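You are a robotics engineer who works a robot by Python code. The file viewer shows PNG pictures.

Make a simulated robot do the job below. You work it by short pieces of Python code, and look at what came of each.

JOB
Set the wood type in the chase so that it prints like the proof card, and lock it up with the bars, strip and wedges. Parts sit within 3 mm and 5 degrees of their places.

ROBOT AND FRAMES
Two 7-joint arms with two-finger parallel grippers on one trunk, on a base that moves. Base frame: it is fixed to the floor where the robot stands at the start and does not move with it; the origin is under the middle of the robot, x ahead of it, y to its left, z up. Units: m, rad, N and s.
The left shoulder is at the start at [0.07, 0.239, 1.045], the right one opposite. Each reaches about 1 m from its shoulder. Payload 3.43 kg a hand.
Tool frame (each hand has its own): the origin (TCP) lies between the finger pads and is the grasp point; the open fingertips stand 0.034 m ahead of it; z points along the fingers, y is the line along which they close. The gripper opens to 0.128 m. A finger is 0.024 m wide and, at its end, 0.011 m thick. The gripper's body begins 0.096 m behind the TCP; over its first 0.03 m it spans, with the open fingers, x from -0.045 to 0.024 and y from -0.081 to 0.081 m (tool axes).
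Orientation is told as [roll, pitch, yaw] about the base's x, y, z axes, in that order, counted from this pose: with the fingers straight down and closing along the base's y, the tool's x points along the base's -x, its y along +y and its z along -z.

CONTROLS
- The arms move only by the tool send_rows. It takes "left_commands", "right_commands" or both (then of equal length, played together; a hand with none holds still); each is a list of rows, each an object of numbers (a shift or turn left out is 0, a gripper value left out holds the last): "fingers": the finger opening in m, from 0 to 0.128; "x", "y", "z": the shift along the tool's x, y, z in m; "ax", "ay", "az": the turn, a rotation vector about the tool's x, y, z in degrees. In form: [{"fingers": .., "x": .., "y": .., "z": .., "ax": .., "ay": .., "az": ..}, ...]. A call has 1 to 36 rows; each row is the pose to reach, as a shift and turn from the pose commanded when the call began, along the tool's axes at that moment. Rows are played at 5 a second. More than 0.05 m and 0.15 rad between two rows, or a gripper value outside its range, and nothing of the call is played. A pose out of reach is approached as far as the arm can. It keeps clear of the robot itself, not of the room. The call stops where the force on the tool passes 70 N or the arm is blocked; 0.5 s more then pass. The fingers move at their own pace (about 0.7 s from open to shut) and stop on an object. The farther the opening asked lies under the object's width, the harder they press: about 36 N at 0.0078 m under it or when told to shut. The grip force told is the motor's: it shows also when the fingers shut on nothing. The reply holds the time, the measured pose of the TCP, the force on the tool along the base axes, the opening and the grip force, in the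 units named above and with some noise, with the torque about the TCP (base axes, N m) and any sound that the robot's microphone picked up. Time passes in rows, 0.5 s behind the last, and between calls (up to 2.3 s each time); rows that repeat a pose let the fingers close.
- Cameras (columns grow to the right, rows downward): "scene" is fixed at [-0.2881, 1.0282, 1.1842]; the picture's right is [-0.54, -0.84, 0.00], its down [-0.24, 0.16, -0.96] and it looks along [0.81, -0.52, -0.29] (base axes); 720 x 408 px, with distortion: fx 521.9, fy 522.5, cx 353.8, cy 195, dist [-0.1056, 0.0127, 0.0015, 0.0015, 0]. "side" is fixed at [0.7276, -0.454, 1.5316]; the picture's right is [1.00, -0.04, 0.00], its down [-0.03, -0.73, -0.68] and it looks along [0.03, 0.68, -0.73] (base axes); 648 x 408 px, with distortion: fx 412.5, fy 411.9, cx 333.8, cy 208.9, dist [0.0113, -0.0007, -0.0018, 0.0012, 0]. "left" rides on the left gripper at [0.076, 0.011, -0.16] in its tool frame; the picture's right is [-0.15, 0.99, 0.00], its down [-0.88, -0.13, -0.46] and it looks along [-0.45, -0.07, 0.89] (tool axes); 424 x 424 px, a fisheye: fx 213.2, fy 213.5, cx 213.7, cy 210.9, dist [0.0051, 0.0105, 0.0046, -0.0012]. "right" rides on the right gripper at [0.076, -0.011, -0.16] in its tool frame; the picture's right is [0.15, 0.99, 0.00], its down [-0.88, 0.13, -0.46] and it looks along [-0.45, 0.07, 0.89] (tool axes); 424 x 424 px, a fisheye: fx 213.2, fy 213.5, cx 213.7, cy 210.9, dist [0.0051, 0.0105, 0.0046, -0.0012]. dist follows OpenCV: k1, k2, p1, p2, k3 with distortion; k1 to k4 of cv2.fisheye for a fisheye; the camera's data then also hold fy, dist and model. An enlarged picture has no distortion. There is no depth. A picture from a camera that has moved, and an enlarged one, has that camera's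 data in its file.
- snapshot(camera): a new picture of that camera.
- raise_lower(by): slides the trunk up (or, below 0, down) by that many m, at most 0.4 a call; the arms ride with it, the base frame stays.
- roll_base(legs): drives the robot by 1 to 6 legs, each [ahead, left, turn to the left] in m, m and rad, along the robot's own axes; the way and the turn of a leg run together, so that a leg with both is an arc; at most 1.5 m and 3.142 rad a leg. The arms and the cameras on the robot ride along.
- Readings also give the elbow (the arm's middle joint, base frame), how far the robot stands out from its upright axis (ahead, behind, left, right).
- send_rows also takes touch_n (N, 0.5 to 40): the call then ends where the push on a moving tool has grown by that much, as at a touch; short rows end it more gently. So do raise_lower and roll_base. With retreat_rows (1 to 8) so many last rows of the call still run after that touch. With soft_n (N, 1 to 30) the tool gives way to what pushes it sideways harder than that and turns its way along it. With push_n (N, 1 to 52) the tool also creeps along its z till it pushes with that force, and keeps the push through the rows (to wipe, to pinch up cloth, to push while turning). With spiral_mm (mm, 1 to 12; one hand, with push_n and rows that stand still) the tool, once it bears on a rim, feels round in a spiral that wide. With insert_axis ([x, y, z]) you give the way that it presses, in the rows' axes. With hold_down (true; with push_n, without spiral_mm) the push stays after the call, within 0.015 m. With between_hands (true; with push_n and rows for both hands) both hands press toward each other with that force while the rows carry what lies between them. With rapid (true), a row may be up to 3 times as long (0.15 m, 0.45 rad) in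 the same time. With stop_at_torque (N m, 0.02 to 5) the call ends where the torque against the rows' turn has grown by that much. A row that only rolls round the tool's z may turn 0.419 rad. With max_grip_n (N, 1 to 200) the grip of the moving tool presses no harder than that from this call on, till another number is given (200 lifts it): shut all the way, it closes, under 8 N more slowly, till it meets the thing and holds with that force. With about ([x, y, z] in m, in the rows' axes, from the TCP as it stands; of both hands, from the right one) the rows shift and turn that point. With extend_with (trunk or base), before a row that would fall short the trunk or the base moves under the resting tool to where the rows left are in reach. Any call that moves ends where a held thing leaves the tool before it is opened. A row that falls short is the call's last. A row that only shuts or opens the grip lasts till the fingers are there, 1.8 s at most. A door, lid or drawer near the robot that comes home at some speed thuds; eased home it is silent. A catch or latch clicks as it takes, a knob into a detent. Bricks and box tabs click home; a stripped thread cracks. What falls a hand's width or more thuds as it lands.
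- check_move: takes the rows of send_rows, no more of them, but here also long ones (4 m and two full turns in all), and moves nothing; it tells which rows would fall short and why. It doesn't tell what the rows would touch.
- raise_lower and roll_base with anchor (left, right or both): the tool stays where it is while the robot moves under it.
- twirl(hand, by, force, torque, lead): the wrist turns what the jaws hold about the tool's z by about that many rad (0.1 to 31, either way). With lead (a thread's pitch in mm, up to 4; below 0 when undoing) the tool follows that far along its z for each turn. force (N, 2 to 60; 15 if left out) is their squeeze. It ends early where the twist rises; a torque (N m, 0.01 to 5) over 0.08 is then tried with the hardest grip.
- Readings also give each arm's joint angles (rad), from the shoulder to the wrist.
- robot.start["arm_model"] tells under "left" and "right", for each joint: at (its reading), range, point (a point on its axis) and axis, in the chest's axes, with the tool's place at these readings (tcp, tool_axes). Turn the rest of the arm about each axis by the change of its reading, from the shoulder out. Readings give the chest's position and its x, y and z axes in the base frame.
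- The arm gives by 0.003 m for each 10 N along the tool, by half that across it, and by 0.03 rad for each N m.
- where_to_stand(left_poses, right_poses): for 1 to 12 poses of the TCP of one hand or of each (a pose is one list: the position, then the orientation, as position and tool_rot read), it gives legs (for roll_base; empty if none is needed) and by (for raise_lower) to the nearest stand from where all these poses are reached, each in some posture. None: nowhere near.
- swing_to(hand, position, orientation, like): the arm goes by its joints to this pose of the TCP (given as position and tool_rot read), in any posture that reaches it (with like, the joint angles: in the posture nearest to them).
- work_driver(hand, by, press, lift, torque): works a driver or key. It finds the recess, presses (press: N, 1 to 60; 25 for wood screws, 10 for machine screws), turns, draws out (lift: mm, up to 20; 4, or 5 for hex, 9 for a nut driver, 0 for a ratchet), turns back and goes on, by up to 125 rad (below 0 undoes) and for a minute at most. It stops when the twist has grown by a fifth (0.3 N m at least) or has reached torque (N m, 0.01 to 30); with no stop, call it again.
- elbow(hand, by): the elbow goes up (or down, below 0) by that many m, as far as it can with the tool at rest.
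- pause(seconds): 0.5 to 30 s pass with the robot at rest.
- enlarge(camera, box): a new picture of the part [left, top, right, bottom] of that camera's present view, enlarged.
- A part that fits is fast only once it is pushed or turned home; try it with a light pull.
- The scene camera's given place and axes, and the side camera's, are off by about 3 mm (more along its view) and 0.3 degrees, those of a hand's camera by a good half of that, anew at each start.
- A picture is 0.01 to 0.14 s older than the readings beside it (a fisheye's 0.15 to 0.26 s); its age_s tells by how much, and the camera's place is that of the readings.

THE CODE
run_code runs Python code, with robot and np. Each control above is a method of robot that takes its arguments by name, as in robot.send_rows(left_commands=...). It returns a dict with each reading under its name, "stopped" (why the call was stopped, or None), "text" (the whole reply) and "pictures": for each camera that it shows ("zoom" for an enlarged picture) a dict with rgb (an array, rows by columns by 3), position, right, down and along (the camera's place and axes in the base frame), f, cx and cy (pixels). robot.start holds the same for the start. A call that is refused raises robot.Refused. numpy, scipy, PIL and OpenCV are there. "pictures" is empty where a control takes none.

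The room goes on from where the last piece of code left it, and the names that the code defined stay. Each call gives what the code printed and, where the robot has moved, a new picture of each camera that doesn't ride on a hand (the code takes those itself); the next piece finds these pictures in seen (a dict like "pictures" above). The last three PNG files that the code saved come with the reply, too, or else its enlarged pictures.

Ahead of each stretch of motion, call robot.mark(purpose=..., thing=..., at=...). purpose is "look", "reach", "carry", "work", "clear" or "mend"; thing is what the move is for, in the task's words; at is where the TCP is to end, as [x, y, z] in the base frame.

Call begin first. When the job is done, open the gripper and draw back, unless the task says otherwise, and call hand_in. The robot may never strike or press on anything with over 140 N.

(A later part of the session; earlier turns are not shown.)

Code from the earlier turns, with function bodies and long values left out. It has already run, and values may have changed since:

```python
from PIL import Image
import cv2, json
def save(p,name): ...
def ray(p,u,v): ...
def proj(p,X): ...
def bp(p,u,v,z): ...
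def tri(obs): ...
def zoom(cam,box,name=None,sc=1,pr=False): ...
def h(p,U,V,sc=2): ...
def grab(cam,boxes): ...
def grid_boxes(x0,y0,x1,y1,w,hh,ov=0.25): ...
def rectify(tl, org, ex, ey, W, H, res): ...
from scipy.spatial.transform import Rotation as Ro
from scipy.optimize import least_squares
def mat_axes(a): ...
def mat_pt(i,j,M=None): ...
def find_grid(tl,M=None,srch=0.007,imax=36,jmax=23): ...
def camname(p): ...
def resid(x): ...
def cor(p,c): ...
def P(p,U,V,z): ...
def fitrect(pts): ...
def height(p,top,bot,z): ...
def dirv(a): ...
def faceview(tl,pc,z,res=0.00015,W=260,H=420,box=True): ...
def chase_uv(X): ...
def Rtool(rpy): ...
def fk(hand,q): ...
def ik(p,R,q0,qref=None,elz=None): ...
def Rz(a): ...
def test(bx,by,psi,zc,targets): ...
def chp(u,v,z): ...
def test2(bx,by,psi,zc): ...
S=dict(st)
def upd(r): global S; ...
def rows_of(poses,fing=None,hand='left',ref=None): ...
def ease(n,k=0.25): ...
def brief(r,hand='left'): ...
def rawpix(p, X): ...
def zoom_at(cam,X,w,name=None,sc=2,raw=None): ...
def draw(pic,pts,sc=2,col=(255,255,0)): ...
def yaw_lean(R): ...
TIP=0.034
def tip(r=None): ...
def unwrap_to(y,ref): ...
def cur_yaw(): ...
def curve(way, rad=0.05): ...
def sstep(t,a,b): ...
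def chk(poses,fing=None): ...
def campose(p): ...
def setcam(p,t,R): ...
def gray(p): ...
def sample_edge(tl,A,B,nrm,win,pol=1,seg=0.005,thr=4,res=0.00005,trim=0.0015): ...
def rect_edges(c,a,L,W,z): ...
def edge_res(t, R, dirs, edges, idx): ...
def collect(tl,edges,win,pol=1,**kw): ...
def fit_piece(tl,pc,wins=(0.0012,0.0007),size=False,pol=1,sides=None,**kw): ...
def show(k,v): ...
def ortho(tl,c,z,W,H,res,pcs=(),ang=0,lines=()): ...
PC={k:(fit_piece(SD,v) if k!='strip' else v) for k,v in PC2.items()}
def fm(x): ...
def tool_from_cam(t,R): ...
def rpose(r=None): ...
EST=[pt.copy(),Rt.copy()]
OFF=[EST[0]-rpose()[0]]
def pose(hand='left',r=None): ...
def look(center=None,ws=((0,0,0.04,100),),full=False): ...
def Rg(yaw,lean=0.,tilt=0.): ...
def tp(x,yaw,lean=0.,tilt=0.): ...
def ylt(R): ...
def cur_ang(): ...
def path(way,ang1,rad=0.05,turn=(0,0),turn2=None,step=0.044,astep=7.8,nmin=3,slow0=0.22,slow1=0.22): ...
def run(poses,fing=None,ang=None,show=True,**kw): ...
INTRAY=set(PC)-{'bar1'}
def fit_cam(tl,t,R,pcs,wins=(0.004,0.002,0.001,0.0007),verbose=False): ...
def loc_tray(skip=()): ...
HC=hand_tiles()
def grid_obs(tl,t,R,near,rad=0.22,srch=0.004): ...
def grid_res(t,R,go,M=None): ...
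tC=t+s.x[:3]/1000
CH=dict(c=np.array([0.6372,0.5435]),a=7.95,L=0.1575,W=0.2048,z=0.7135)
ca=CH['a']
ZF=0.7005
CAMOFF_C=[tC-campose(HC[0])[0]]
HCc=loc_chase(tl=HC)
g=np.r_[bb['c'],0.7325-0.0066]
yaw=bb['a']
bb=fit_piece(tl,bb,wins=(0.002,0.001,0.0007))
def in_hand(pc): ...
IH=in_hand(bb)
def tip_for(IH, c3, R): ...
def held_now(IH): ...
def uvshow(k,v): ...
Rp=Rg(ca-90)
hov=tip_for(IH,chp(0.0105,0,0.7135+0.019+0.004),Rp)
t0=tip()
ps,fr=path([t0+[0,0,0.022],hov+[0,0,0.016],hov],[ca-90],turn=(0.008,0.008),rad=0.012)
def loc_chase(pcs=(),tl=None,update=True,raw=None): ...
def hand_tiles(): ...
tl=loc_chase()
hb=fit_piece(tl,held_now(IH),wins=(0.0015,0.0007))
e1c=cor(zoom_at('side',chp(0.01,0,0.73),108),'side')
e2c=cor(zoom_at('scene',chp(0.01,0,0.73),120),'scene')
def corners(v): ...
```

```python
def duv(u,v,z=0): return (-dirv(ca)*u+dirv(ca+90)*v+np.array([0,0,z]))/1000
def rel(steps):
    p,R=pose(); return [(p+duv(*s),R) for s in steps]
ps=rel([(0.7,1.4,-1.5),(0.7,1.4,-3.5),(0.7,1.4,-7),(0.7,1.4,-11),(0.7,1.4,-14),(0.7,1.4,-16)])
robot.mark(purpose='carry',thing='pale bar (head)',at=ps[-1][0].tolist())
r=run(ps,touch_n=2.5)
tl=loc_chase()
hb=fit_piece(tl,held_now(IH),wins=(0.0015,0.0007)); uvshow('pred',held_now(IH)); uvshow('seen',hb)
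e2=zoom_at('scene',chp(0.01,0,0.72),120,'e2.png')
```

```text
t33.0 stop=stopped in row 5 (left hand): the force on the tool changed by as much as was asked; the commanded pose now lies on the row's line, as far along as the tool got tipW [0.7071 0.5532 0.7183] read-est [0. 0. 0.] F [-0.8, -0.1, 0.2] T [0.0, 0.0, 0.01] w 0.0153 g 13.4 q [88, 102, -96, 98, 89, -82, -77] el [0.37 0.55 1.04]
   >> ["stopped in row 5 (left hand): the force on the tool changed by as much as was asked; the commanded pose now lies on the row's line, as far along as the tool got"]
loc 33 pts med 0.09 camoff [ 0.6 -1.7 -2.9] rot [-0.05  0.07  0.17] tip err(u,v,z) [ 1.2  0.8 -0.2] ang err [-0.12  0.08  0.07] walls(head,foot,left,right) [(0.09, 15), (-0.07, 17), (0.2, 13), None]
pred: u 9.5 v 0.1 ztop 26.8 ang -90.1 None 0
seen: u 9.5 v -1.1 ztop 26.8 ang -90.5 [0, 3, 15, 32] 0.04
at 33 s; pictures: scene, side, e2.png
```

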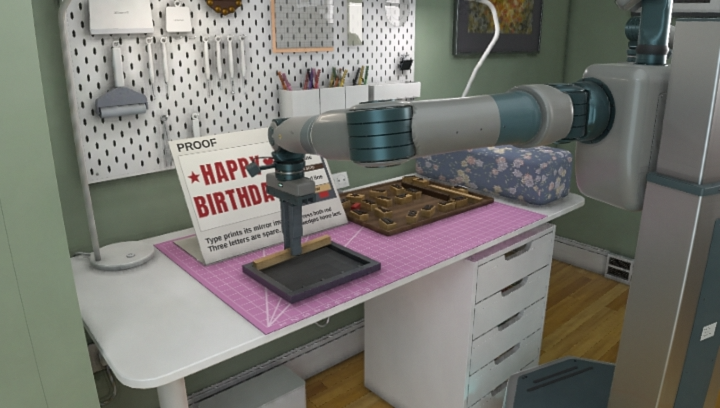

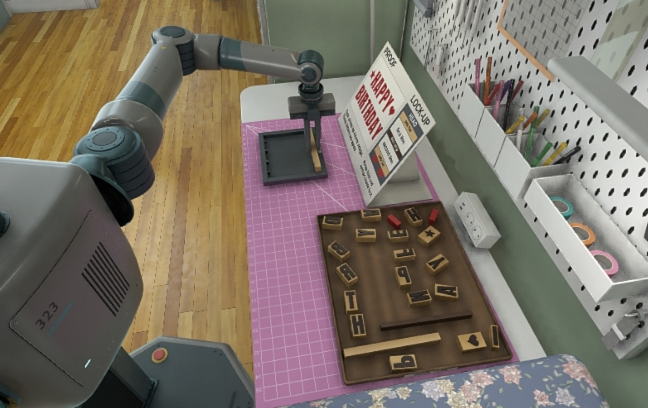

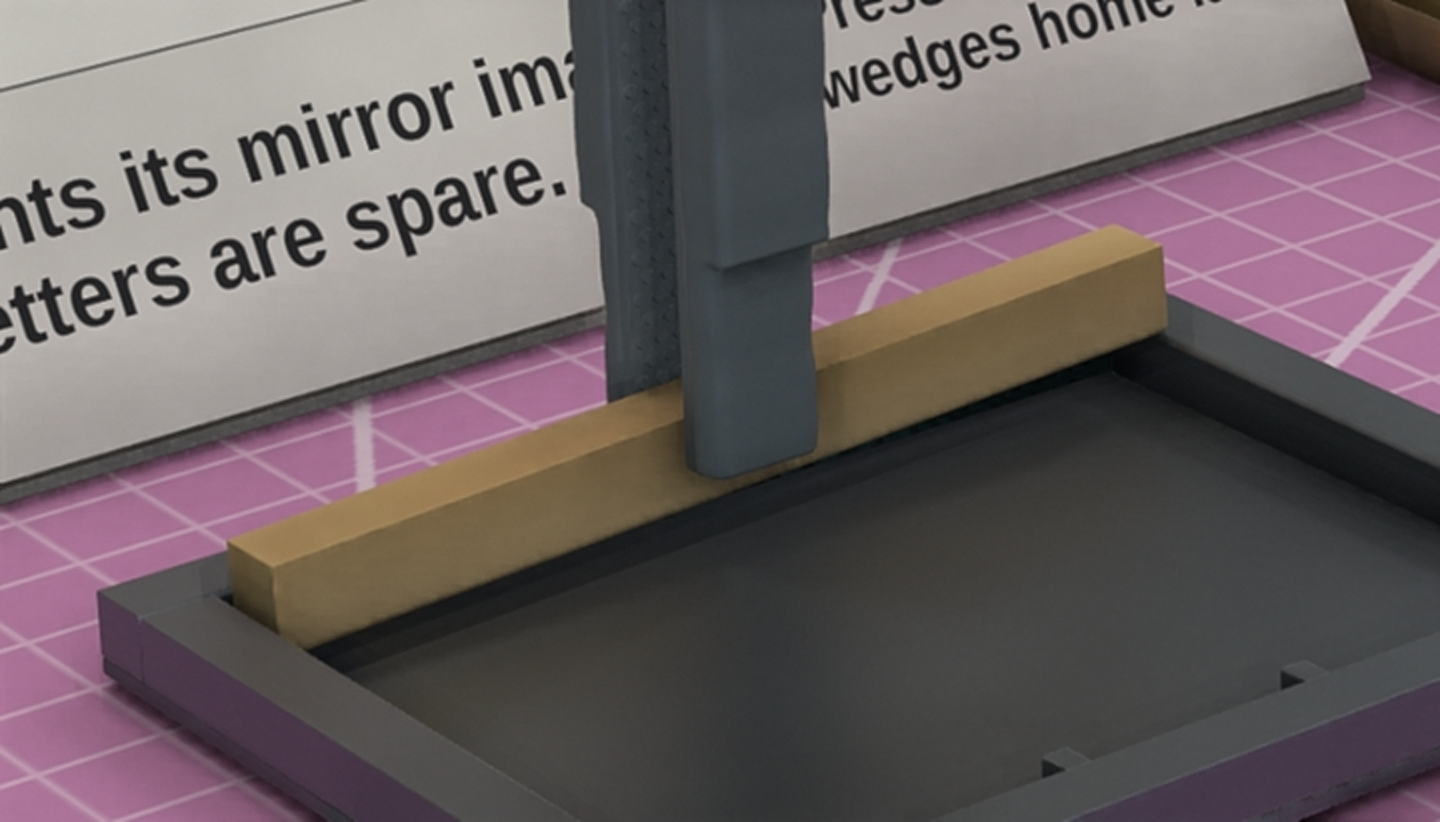

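```python
ps=rel([(0,0.7,0.3),(0,1.4,0.3),(0,2.0,0.3),(0,2.5,0.3)])
r=run(ps,touch_n=2.0)
tl=loc_chase()
hb=fit_piece(tl,held_now(IH),wins=(0.0015,0.0007)); uvshow('pred',held_now(IH)); uvshow('seen',hb)
Image.fromarray(ortho(tl,chp(0.012,0.09,0),0.7135,900,700,0.00006,[CH],ang=ca)).save('o.png')
e2=zoom_at('scene',chp(0.01,0,0.72),120,'e2.png');e1=zoom_at('side',chp(0.01,-0.1,0.72),40,'e1.png')
```

```text
t34.7 stop=stopped in row 4 (left hand): the force on the tool changed by as much as was asked; the commanded pose now lies on the row's line, as far along as the tool got tipW [0.7065 0.5554 0.7167] read-est [0. 0. 0.] F [0.8, 0.0, -0.7] T [0.02, -0.03, 0.0] w 0.0153 g 13.6 q [88, 102, -96, 98, 89, -82, -77] el [0.37 0.55 1.04]
   >> ["stopped in row 4 (left hand): the force on the tool changed by as much as was asked; the commanded pose now lies on the row's line, as far along as the tool got"]
loc 32 pts med 0.10 camoff [ 1.4 -1.2 -0.4] rot [0.08 0.05 0.07] tip err(u,v,z) [0.5 0.6 2.4] ang err [-0.1   0.13  0.08] walls(head,foot,left,right) [(0.1, 13), (-0.07, 17), (0.18, 13), None]
pred: u 9.1 v 2.1 ztop 27.8 ang -90.0 None 0
seen: u 9.2 v 0.9 ztop 27.8 ang -90.4 [0, 3, 12, 32] 0.04
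at 35 s; pictures: scene, side, o.png, e2.png, e1.png
```

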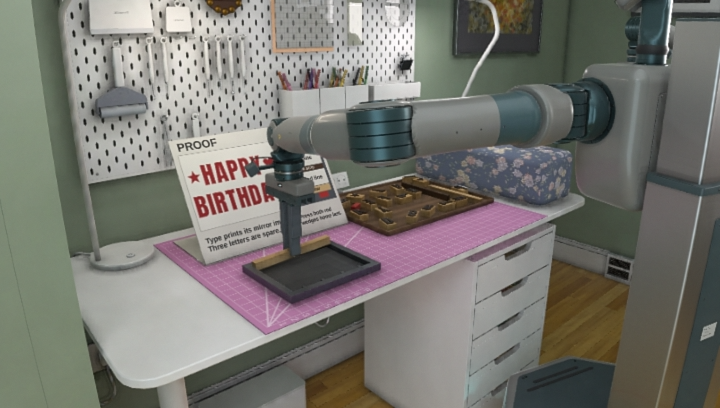

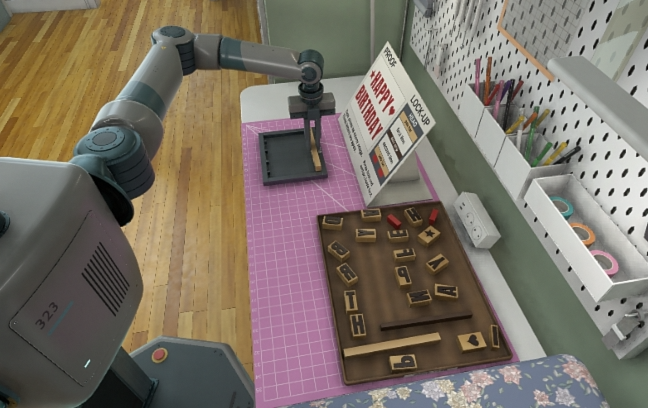

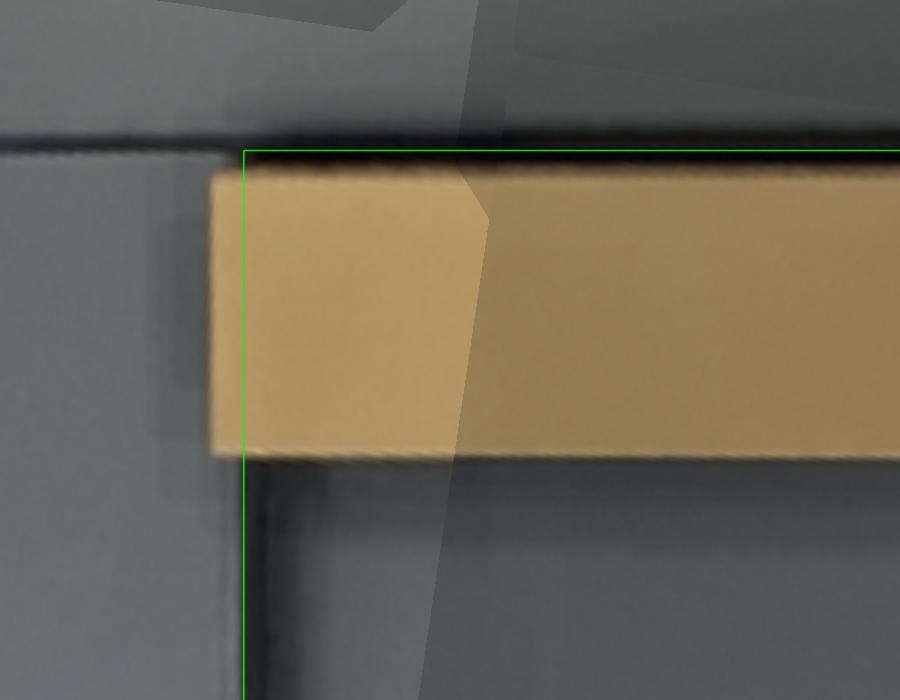

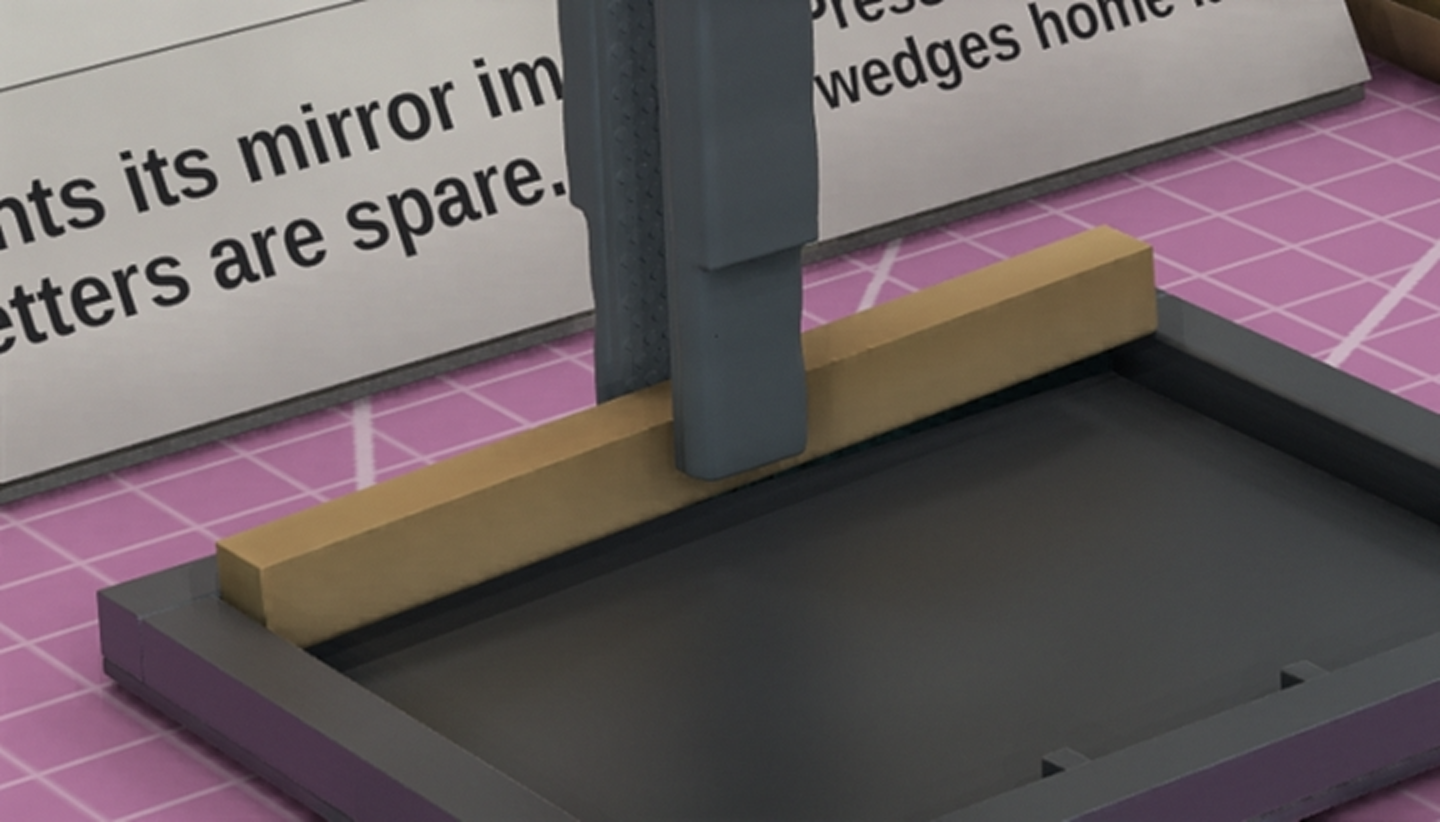

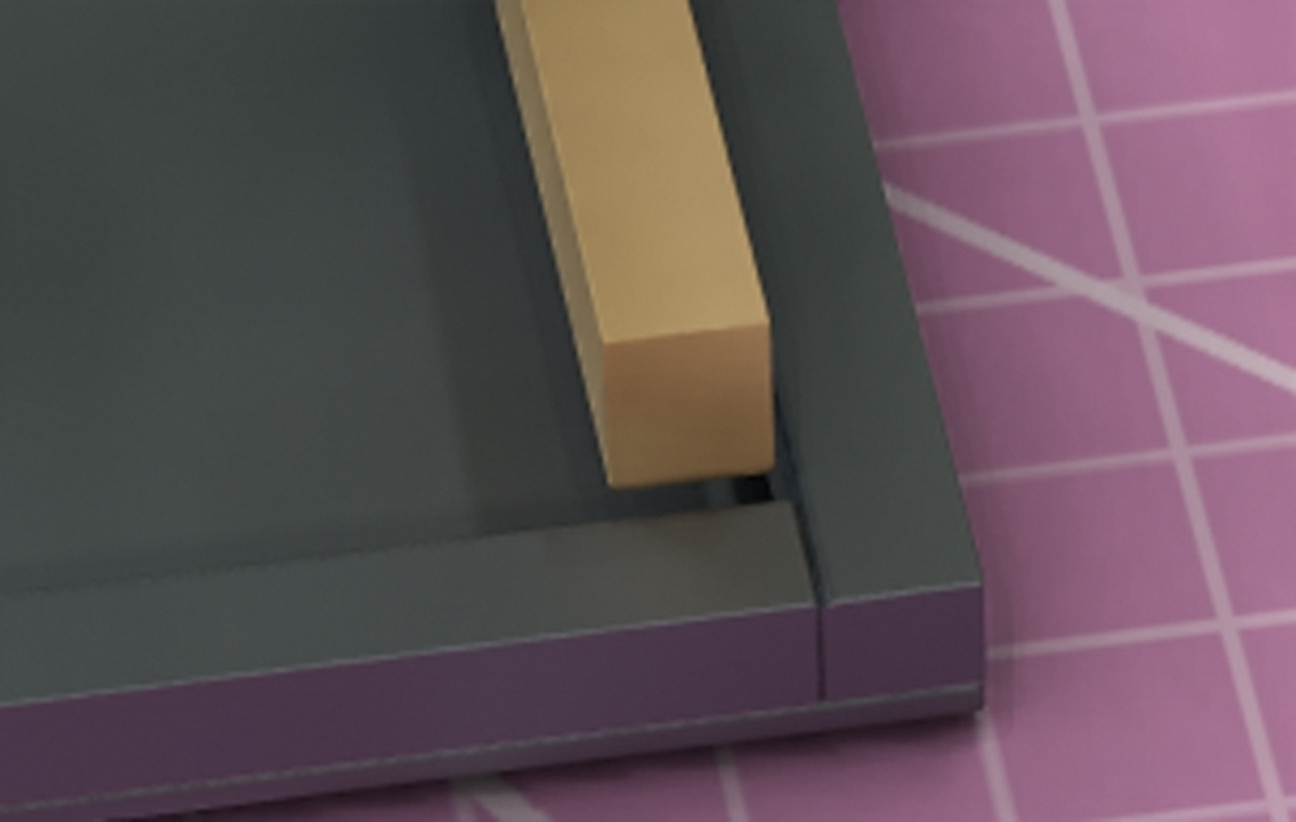

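```python
ps=rel([(-0.2,-0.4,-1.5),(-0.2,-0.4,-3.2),(-0.2,-0.4,-4.8)])
r=run(ps+[ps[-1]]*2,touch_n=4.0)
robot.mark(purpose='clear',thing='pale bar (head)',at=pose()[0].tolist())
r=run([pose()],0.021)
e2=zoom_at('scene',chp(0.01,0,0.72),120,'e2.png')
s1=zoom('scene',[330,20,480,180],'s1.png',2); s2=zoom('side',[460,40,648,360],'s2.png',2)
```

```text
t35.9 stop=None tipW [0.7061 0.5555 0.7143] read-est [0.3 1.6 1.9] F [-0.67, -0.65, 0.86] T [-0.03, -0.02, 0.01] w 0.0153 g 14.3 q [87, 102, -97, 98, 89, -81, -77] el [0.37 0.55 1.04]
t36.9 stop=None tipW [0.7061 0.5555 0.7143] read-est [0.1 1.5 1.8] F [-0.3, -0.3, 0.88] T [0.0, -0.03, 0.01] w 0.0216 g 0.1 q [87, 102, -97, 98, 90, -80, -78] el [0.37 0.55 1.04]
at 37 s; pictures: scene, side, e2.png, s1.png, s2.png
```

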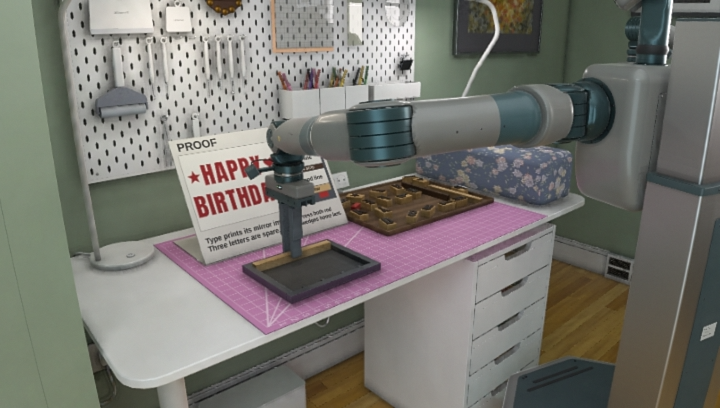

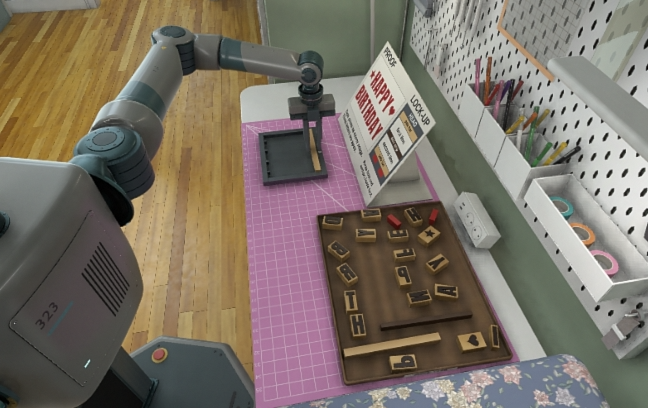

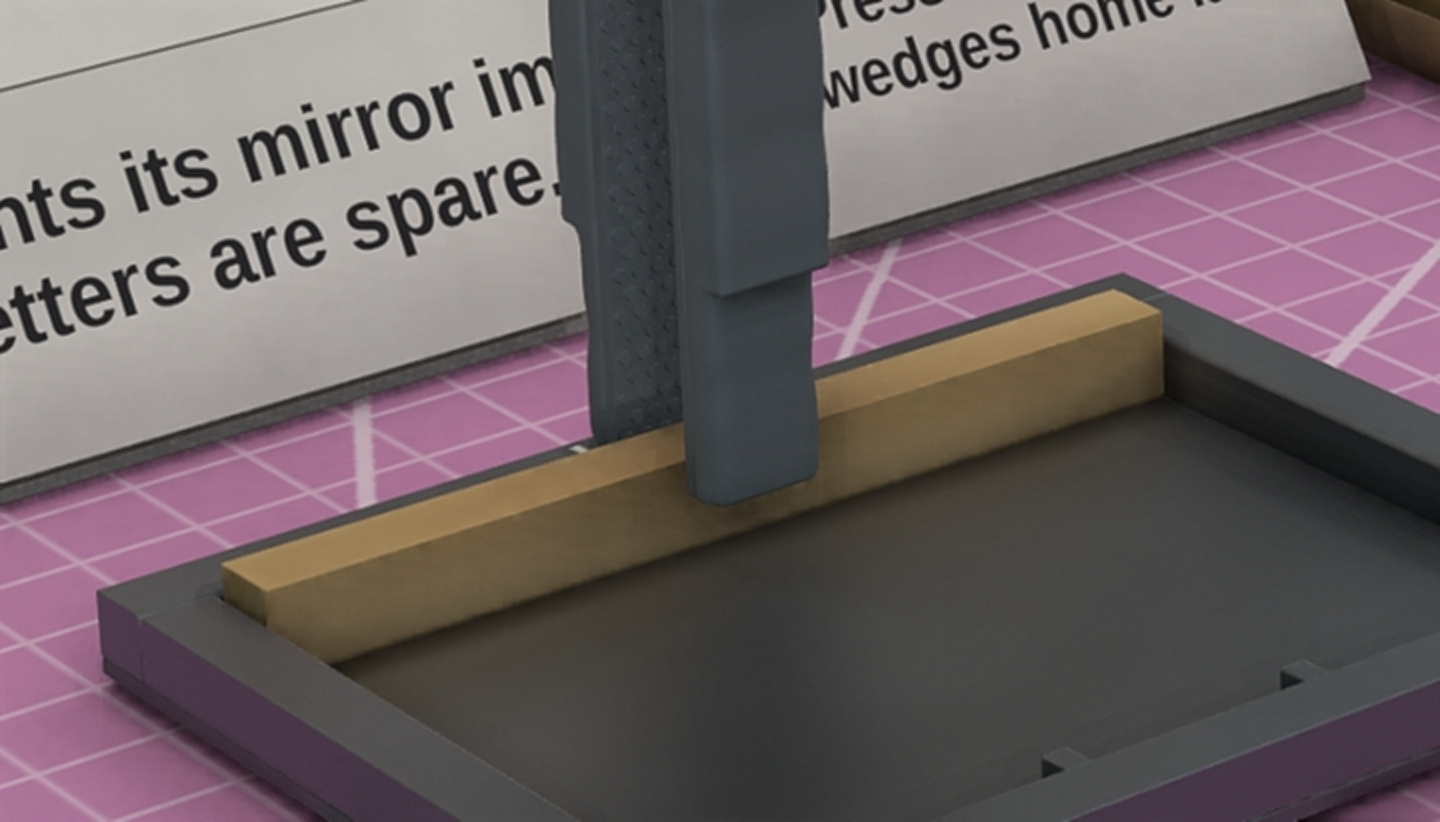

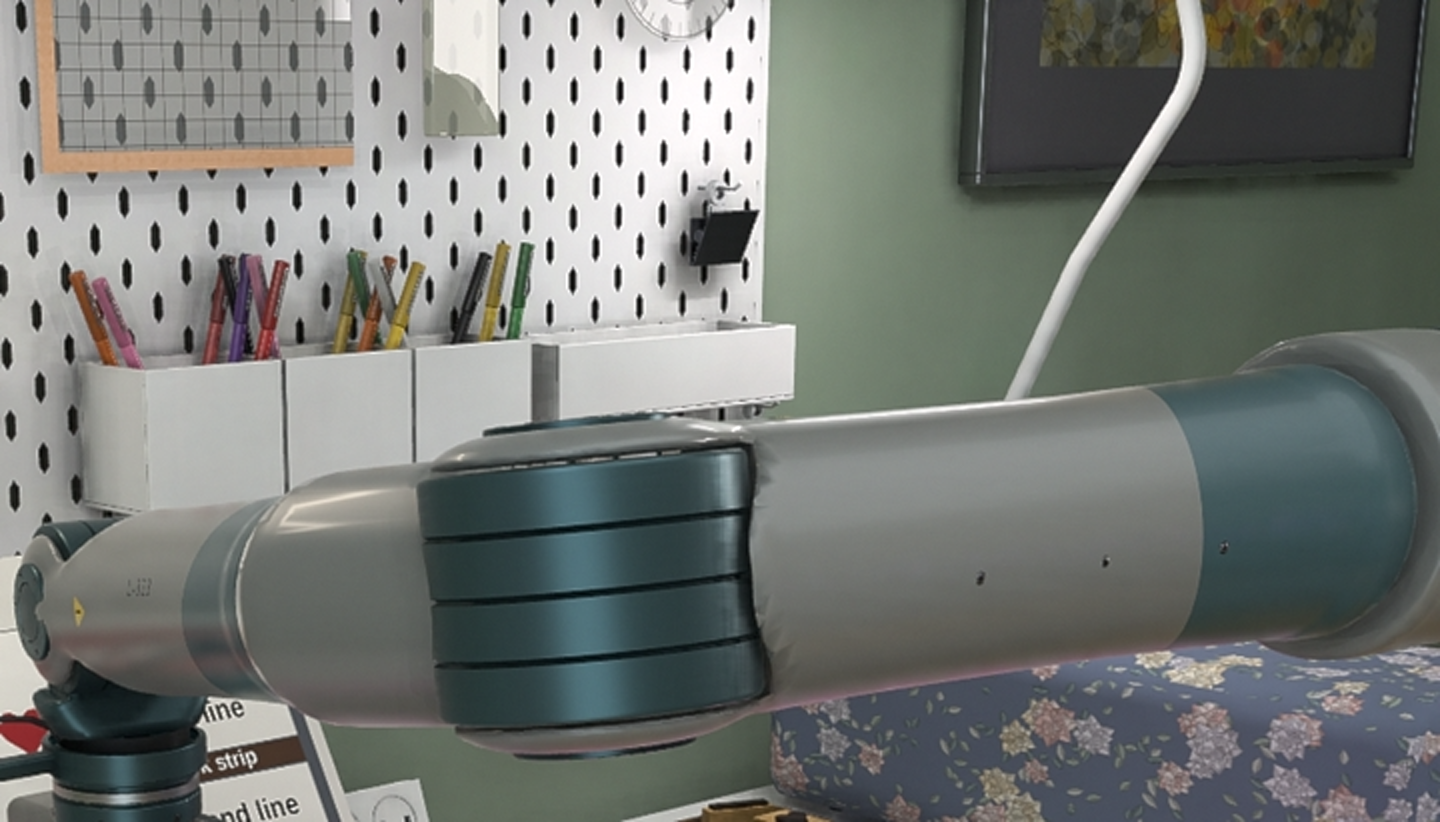

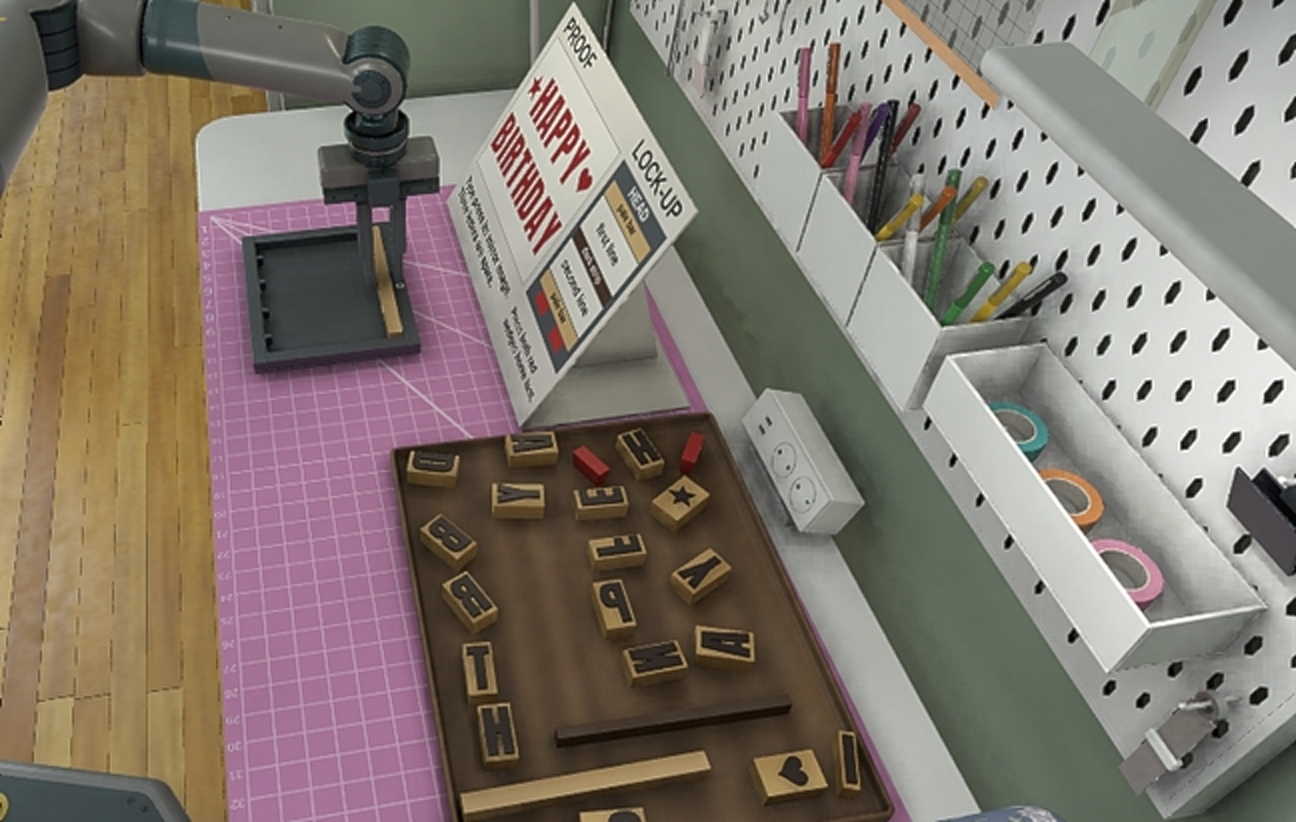

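```python
s1c=cor(s1,'scene');s2c=cor(s2,'side')
for a,b in [((559,346),(948,355)),((795,325),(1149,624)),((795,393),(1112,673)),((531,339),(942,326))]: print(tri([h(s1c,*a),h(s2c,*b)]))
def obox(c,R,hs): return (np.array(c,float),np.array(R),np.array(hs,float))
def box_dist(b,Pp):
    d=np.abs((Pp-b[0])@b[1])-b[2]; return np.linalg.norm(np.maximum(d,0),axis=1)+np.minimum(d.max(1),0)
TR,TL,BR,BL=np.array([[0.996,0.334,0.962],[0.938,0.750,0.962],[0.850,0.315,0.701],[0.792,0.731,0.701]])
e1_=(TL-TR)/np.linalg.norm(TL-TR);e2_=(TR-BR);hh=np.linalg.norm(e2_);e2_=e2_-e1_*(e1_@e2_);e2_/=np.linalg.norm(e2_)
OBS={'card':obox((TR+TL+BR+BL)/4,np.stack([e1_,e2_,np.cross(e1_,e2_)],1),[0.211,hh/2,0.004])}
def wbox(x0,x1,y0,y1,z0,z1,ref):
    # box in the desk's axes, from the reference point
    R=Rz(7.95); c=np.r_[ref,0]+R@[(x0+x1)/2,(y0+y1)/2,(z0+z1)/2]; return obox(c,R,[(x1-x0)/2,(y1-y0)/2,(z1-z0)/2])
OBS['cups']=wbox(0,0.1,-0.30,0.0,0.955,1.13,[1.058,0.369])
OBS['cover']=wbox(0,0.5,-0.25,0.0,0.69,0.92,[0.69,-0.245])
OBS['lamp']=wbox(0,0.12,-0.4,0.0,1.22,1.36,[0.96,0.08])
OBS['socket']=wbox(0,0.08,-0.17,0.0,0.69,0.80,[1.07,0.33])
def boxpts(x0,x1,y0,y1,z0,z1,n=5):
    g=np.array(np.meshgrid(np.linspace(x0,x1,n),np.linspace(y0,y1,2*n),np.linspace(z0,z1,n))).reshape(3,-1).T; return g
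def cyl(r,z0,z1,n=4): return np.array([[r*np.cos(a),r*np.sin(a),z] for a in np.linspace(0,2*np.pi,16,endpoint=False) for z in np.linspace(z0,z1,n)])
HP=np.vstack([boxpts(-.026,.026,-.070,.070,-.148,-.096),boxpts(-.046,-.024,-.024,.024,-.145,-.10,3),boxpts(.062,.108,-.008,.034,-.198,-.155,3),cyl(0.038,-.205,-.148),cyl(0.052,-.275,-.2)])
SH=np.array([0.358,0.122,1.045])
def arm_pts(p,R):
    wr=p-R[:,2]*0.236; d=wr-SH; D=np.linalg.norm(d); d/=D; a=(0.43**2-0.338**2+D*D)/(2*D); b=np.sqrt(max(0.43**2-a*a,0))
    lf=np.cross([0,0,1],d); lf/=np.linalg.norm(lf); el=SH+d*a+lf*b
    return np.array([el+(wr-el)*s for s in np.linspace(0,0.95,10)]),D
def clear(ps,w=0.06,held=None):
    out={}; Dm=0
    for i,(p,R) in enumerate(ps):
        Pp=p+np.vstack([HP,boxpts(-.013,.013,-w/2-.018,w/2+.018,-.096,.034,3)]+([held] if held is not None else []))@R.T; A,D=arm_pts(p,R); Dm=max(Dm,D)
        for k,b in OBS.items():
            d=min(box_dist(b,Pp).min(),box_dist(b,A).min()-0.052)
            if d<out.get(k,(9,))[0]: out[k]=(round(float(d),3),i)
    return {k:v for k,v in out.items() if v[0]<0.06},round(Dm,3)
def poly(c,a,L,W):
    u=dirv(a)[:2];v=dirv(a+90)[:2]; return np.array([c+u*L/2*s+v*W/2*t for s,t in((1,1),(1,-1),(-1,-1),(-1,1))])
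def pdist(A,B):
    def one(A,B):
        m=9
        for q in A:
            for i in range(4):
                a,b=B[i],B[(i+1)%4]; t=np.clip((q-a)@(b-a)/((b-a)@(b-a)),0,1); m=min(m,np.linalg.norm(q-a-t*(b-a)))
        return m
    inter=cv2.intersectConvexConvex((A*1000).astype(np.float32),(B*1000).astype(np.float32))[0]
    return -np.sqrt(inter)/1000 if inter>1e-6 else min(one(A,B),one(B,A))
def finger_room(k,c,yaw,w,present):
    yv=dirv(yaw+90)[:2]; out=[]
    for s in(1,-1):
        F=poly(np.array(c[:2])+yv*s*(w/2+0.0058),yaw,0.024,0.0116)
        d=sorted((pdist(F,poly(PC[j]['c'],PC[j]['a'],PC[j]['L'],PC[j]['W'])),j) for j in present if j!=k); out.append((round(d[0][0]*1000,1),d[0][1]))
    return out
order=[('star',90,0,.058),('H2',-180,0,.035),('A2',-90,0,.058),('P1',-90,0,.058),('P2',-90,0,.058),('Y2',90,0,.058),('heart',-90,0,.058),('strip',0,0,.02),('B',-90,0,.058),('I',-90,15,.058),('R',-90,0,.058),('T',-90,0,.058),('H1',0,-20,.035),('D',-90,0,.058),('A1',-90,0,.058),('Y1',-90,0,.058),('bar2',0,0,.026),('w1',-180,-10,.024),('w2',0,20,.024)]
OBS['tape']=wbox(0,0.1,-0.23,0.0,0.985,1.05,[1.085,0.045])
pres=set(INTRAY)
for k,dy,ln,w in order:
    yaw=PC[k]['a']+dy; g=np.r_[PC[k]['c'],0.711]
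    print(k,round(yaw),finger_room(k,g,yaw,w,pres),clear([tp(g+[0,0,dz],yaw,ln) for dz in(0,0.02,0.05)],w)); pres.discard(k)
```

```text
(array([1.09703047, 0.05927222, 1.03676598]), array([0., 0.]))
(array([ 1.12616943, -0.15678488,  1.03766715]), array([0.0003, 0.0003]))
(array([ 1.1267341 , -0.1595768 ,  0.99132782]), array([0.0002, 0.0002]))
(array([1.09813473, 0.08060201, 1.04289966]), array([0.001, 0.001]))
star -51 [(np.float64(8.8), 'w2'), (np.float64(17.2), 'E')] ({'card': (0.025, 0), 'cups': (0.017, 2), 'socket': (0.045, 2)}, np.float64(0.645))
H2 -86 [(np.float64(19.3), 'strip'), (np.float64(23.6), 'T')] ({}, np.float64(0.471))
A2 78 [(np.float64(-2.5), 'N'), (np.float64(30.6), 'strip')] ({'cups': (0.039, 2), 'tape': (0.033, 2)}, np.float64(0.653))
P1 7 [(np.float64(9.2), 'F'), (np.float64(6.7), 'N')] ({}, np.float64(0.558))
P2 -88 [(np.float64(23.3), 'bar2'), (np.float64(16.5), 'bar2')] ({'cover': (0.043, 0)}, np.float64(0.581))
Y2 -57 [(np.float64(65.5), 'F'), (np.float64(32.6), 'F')] ({'cups': (0.024, 2), 'socket': (0.056, 0), 'tape': (0.057, 2)}, np.float64(0.643))
heart -83 [(np.float64(-1.6), 'I'), (np.float64(20.9), 'bar2')] ({'tape': (0.024, 2)}, np.float64(0.704))
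strip 6 [(np.float64(18.7), 'N'), (np.float64(11.9), 'bar2')] ({}, np.float64(0.611))
B 42 [(np.float64(41.8), 'D'), (np.float64(4.7), 'R')] ({}, np.float64(0.413))
I -13 [(np.float64(111.4), 'bar2'), (np.float64(98.2), 'bar2')] ({'cover': (0.048, 2), 'tape': (0.031, 2)}, np.float64(0.682))
R 31 [(np.float64(69.8), 'T'), (np.float64(7.4), 'T')] ({}, np.float64(0.428))
T 3 [(np.float64(117.0), 'N'), (np.float64(65.2), 'bar2')] ({}, np.float64(0.444))
H1 -71 [(np.float64(13.4), 'w2'), (np.float64(14.5), 'w1')] ({'card': (0.022, 1), 'cups': (0.032, 2), 'socket': (0.038, 0)}, np.float64(0.647))
D 79 [(np.float64(92.2), 'Y1'), (np.float64(23.2), 'Y1')] ({}, np.float64(0.422))
A1 -87 [(np.float64(3.6), 'w1'), (np.float64(38.8), 'Y1')] ({'card': (0.018, 0)}, np.float64(0.526))
Y1 86 [(np.float64(84.0), 'E'), (np.float64(14.4), 'E')] ({}, np.float64(0.49))
bar2 8 [(np.float64(77.8), 'N'), (np.float64(108.6), 'N')] ({}, np.float64(0.55))
w1 -56 [(np.float64(31.7), 'E'), (np.float64(13.7), 'E')] ({'card': (0.039, 2)}, np.float64(0.593))
w2 64 [(np.float64(71.6), 'E'), (np.float64(91.3), 'E')] ({'card': (0.052, 1), 'cups': (0.02, 2), 'socket': (0.026, 2)}, np.float64(0.63))
at 37 s; pictures: none, as the robot has not moved
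```

```python
OBS['tape']=wbox(0,0.1,-0.225,0.0,0.985,1.045,[1.095,0.060])
PL={'bar1':dict(c=chp(0.009,0.0004,0)[:2],a=ca-90,L=0.203,W=0.016,z=ZF+0.019)}
HB_=0.0208
def gpoint(k,lat,z,ax=0.):
    v=PC[k]; return np.r_[v['c'],z]+dirv(v['a']+90)*lat+dirv(v['a'])*ax
def to_hover(k,ang,w,lat=0.,ax=0.,pre=(),pref=(),zh=0.7315,name=None,via=(0.76,0.27,0.785),do=True,turn=(0.03,0.03)):
    p0=pose()
    if pre: EST[0],EST[1]=pre[-1]
    t0=tip(); g=gpoint(k,lat,zh,ax)
    if len(ang)>1: g=g+[0,0,0.012*abs(np.sin(np.radians(ang[1])))]
    way=[np.r_[t0[:2],0.775]]+([via] if via is not None else [])+[np.r_[g[:2],0.772],g]
    ps,fr=path(way,ang,rad=[0.035,0.15,0.035] if via is not None else 0.035,turn=turn)
    EST[0],EST[1]=p0
    w0=pref[-1] if len(pref) else S['left_grip_width']
    fing=[None if f<0.045 else w for f in fr]
    allp=list(pre)+ps; allf=list(pref)+fing
    c=clear(ps,max(w,0.05)); print(k,len(allp),'rows, clearance',c)
    assert all(v[0]>0.008 for v in c[0].values()) and len(allp)<=36
    t=robot.check_move(left_commands=rows_of(allp,allf))['text']
    if not t.startswith('every row'): print(t); raise RuntimeError('reach')
    if do:
        robot.mark(purpose='reach',thing=name or k,at=ps[-1][0].tolist())
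        r=run(allp,allf,ang=ang); assert not r['stopped']
def pick(k,ang,w,lat=0.,ax=0.,z=0.709,grip=15,width=0.05,loc=True):
    if loc:
        tl=loc_tray(skip=(k,))
        if k!='strip':
            v=fit_piece(tl,PC[k]); d=np.linalg.norm(v['c']-PC[k]['c']); print(' piece moved',round(d*1000,2),round(v['a']-PC[k]['a'],2),v['n'])
            assert d<0.001
    g=gpoint(k,lat,z,ax); t0=tip(); n=max(3,int((t0[2]-z)/0.006))
    pts=[np.r_[g[:2],t0[2]-0.002]]+[np.r_[g[:2],t0[2]-0.002+(z-t0[2]+0.002)*s] for s in ease(n)]
    ps=[tp(q,*ang) for q in pts]
    r=run(ps+[ps[-1]]*2,ang=ang,touch_n=4); assert not r['stopped']
    r=run([pose()],0.0,max_grip_n=grip); assert abs(r['left_grip_width']-width)<0.003
    INTRAY.discard(k); tl=loc_tray()
    v=fit_piece(tl,dict(PC[k],c=PC[k]['c']+dirv(ang[0]+90)[:2]*((tip()[:2]-PC[k]['c'])@dirv(ang[0]+90)[:2])),wins=(0.0015,0.001,0.0007))
    IH=in_hand(v); print(' in hand (tool x,y,z mm)',(IH['o']*1000).round(1),'ang',round(v['a']-PC[k]['a'],2),v['n'])
    return IH,tl,v
to_hover('star',[PC['star']['a']+90],0.058,name='star block')
tl=loc_tray()
Image.fromarray(ortho(tl,PC['star']['c'],0.7198,900,900,0.0002,[PC[k] for k in INTRAY])).save('o.png')
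```

```text
star 16 rows, clearance ({'card': (0.029, 15), 'cups': (0.026, 13), 'socket': (0.045, 15)}, np.float64(0.644))
t40.6 stop=None tipW [0.9958 0.1974 0.7315] read-est [-2.4 -0.7  3.4] F [0.6, 0.8, 0.3] T [-0.04, 0.02, 0.0] w 0.0584 g 0.1 q [86, 50, -89, 79, 88, -87, -14] el [0.7  0.38 1.02]
loc 158/168 camoff [ 0.8 -0.6  4.9] rot [0.01 0.14 0.12] tip err [-4.3 -1.3  7.4] ang err [-0.26 -0.12 -0.18]
at 41 s; pictures: scene, side, o.png
```

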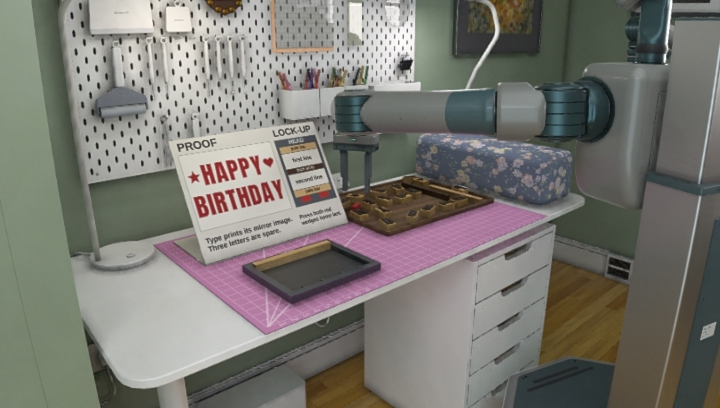

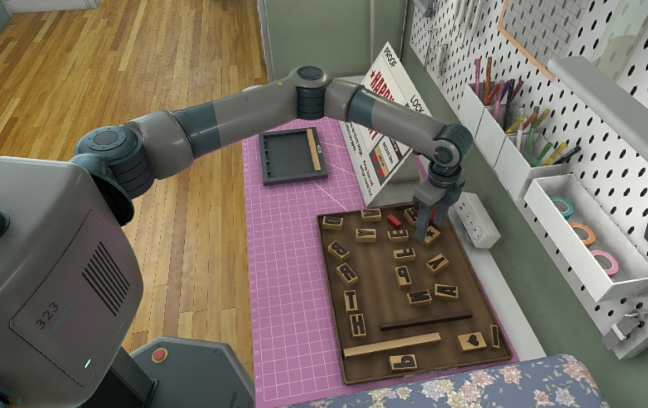

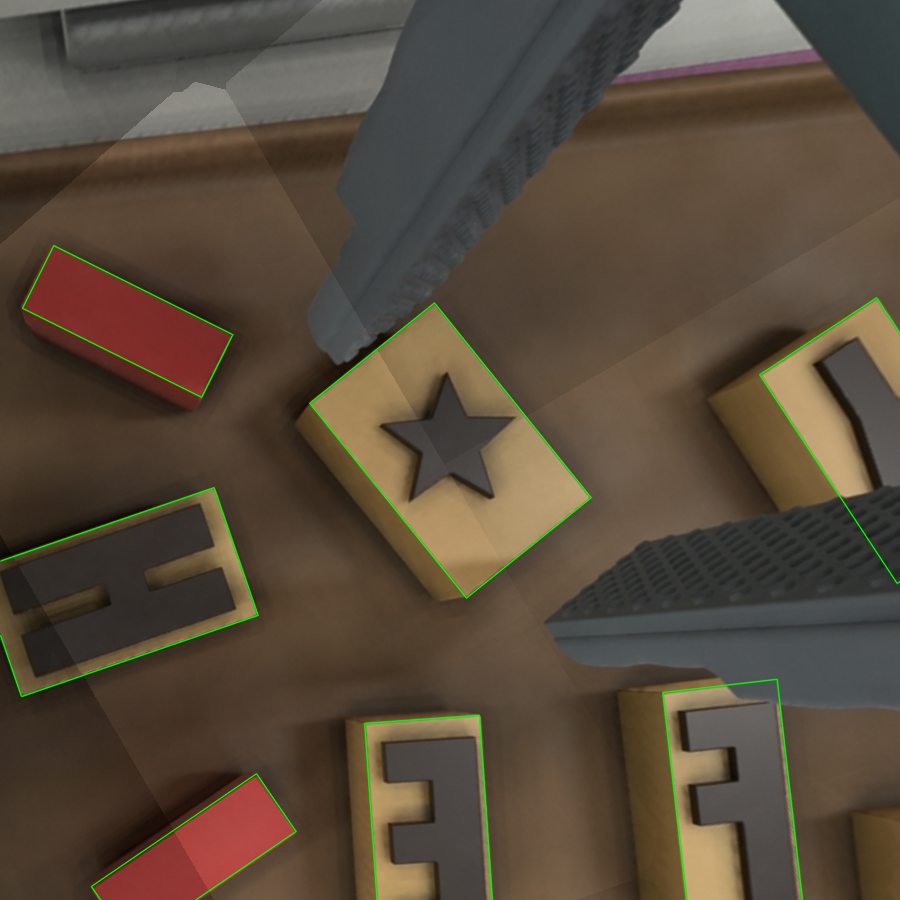

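```python
def tipcheck(w=70):
    p,R=pose(); ww=S['left_grip_width']+0.0019
    W_=[p+R@np.array([sx*0.0115,sy*ww/2,0.034]) for sy in(1,-1) for sx in(1,-1)]
    fs=zoom_at('side',tip(),w); fc=zoom_at('scene',tip(),w)
    Image.fromarray(draw(cor(fs,'side'),W_)).save('fs.png');Image.fromarray(draw(cor(fc,'scene'),W_)).save('fc.png')
tipcheck(); print(S['text'][:400],S['chest position'],S['chest axes'],tip())
```

```text
t: 40.6
left_position: [0.9939, 0.1969, 0.7651]
left_tool_rot: [0.002, -0.003, -0.896]
left_wrist_force: [0.6, 0.8, 0.3]
left_torque: [-0.04, 0.02, 0.0]
left_grip_width: 0.0584
left_finger_force: 0.1
left_joint angles: [1.496, 0.881, -1.552, 1.375, 1.529, -1.517, -0.236]
left_elbow: [0.7034, 0.38, 1.0228]
right_position: [0.5161, -0.4529, 0.9824]
right_tool_rot: [0.002, 0.004, -0.168]
right_wrist_ [0.2529, -0.1001, 1.0415] [[0.986, -0.1667, -0.0035], [0.1667, 0.986, -0.0001], [0.0035, -0.0004, 1.0]] [0.99155014 0.19617119 0.73890555]
at 41 s; pictures: fs.png, fc.png
```

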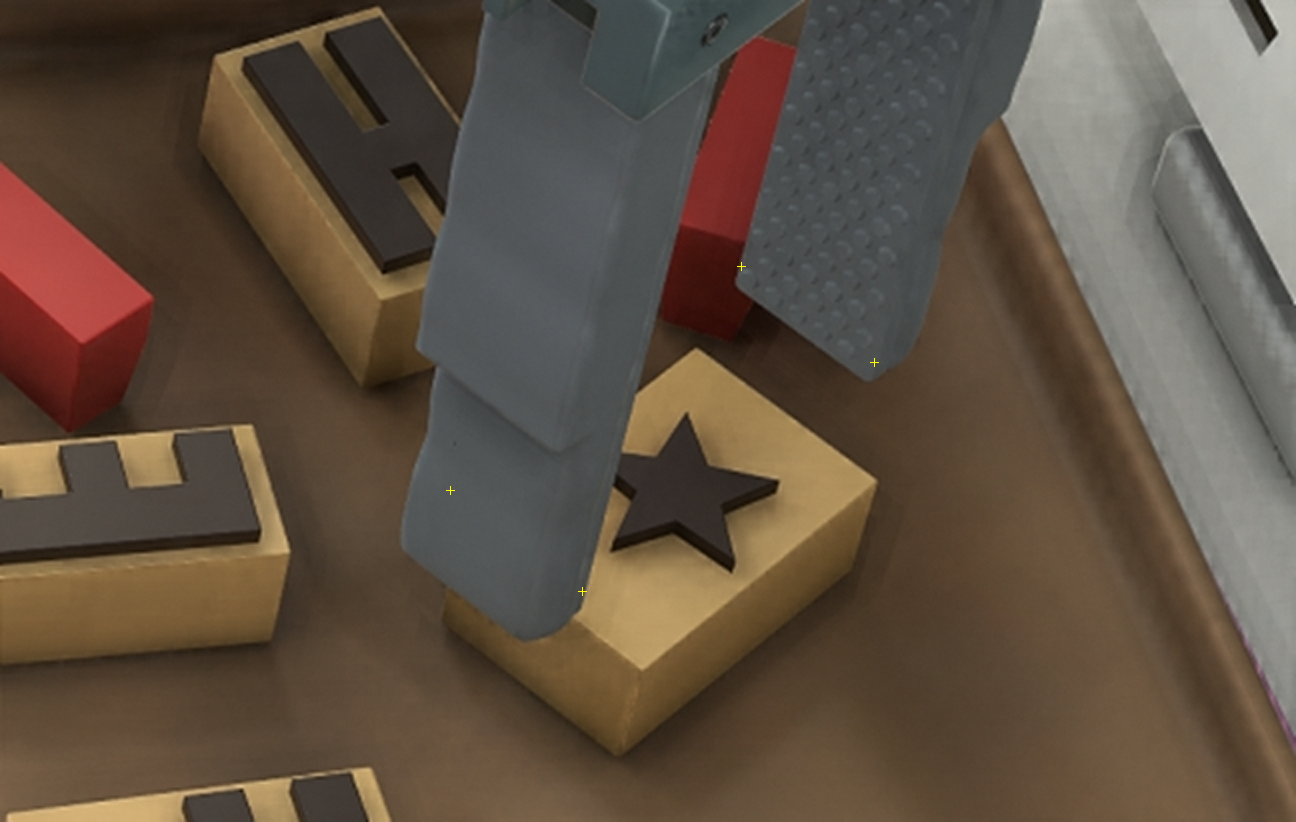

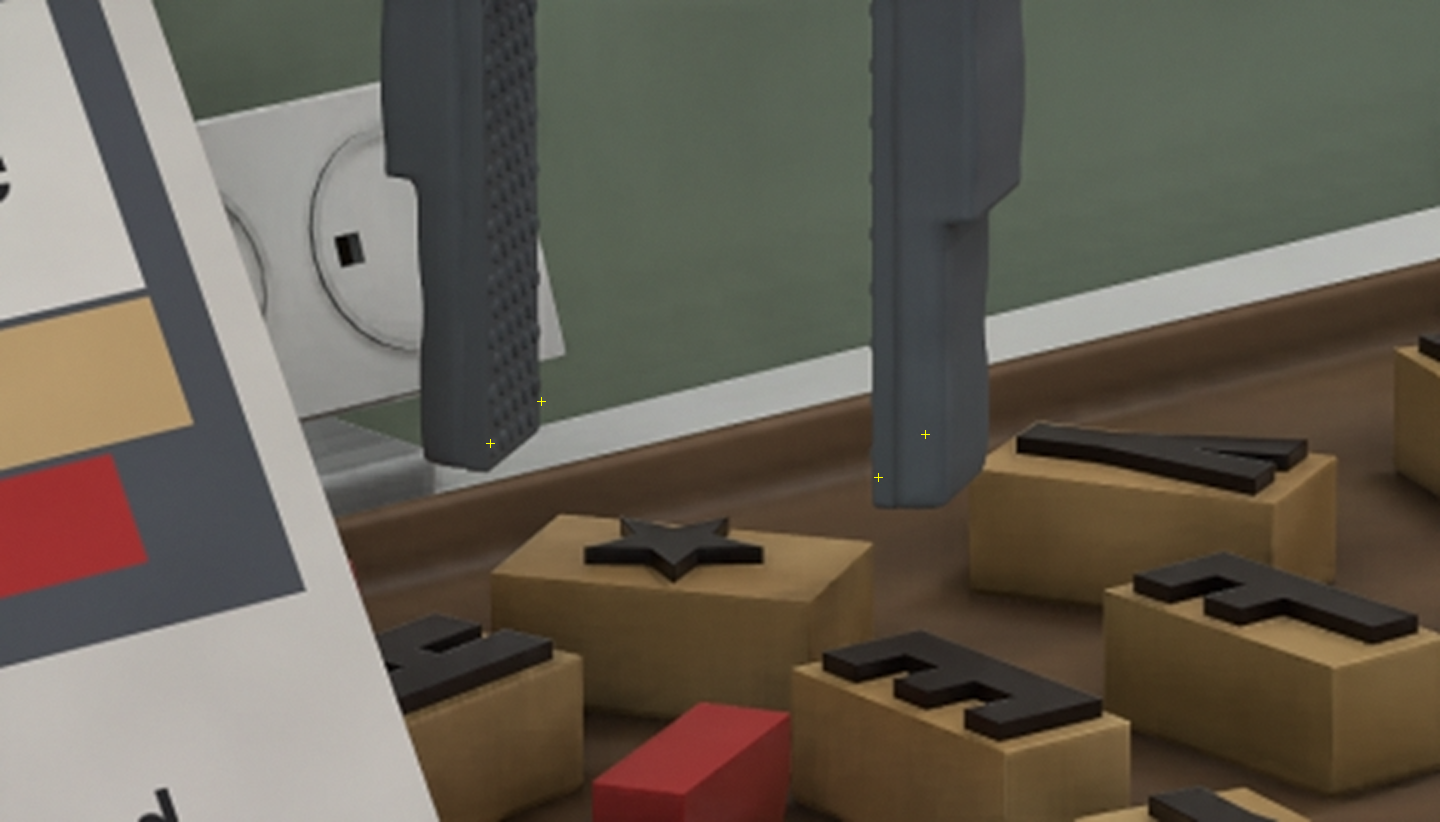

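```python
tl=loc_tray(); print(tip(),[q['age_s'] for q in tl[:3]])
```

```text
loc 158/168 camoff [ 0.9 -0.6  4.9] rot [0.01 0.14 0.12] tip err [ 0. -0.  0.] ang err [ 0.  0. -0.]
[0.99155034 0.19617097 0.73890637] [0.222, 0.222, 0.222]
at 41 s; pictures: 315_zoom.png, 316_zoom.png, 317_zoom.png
```

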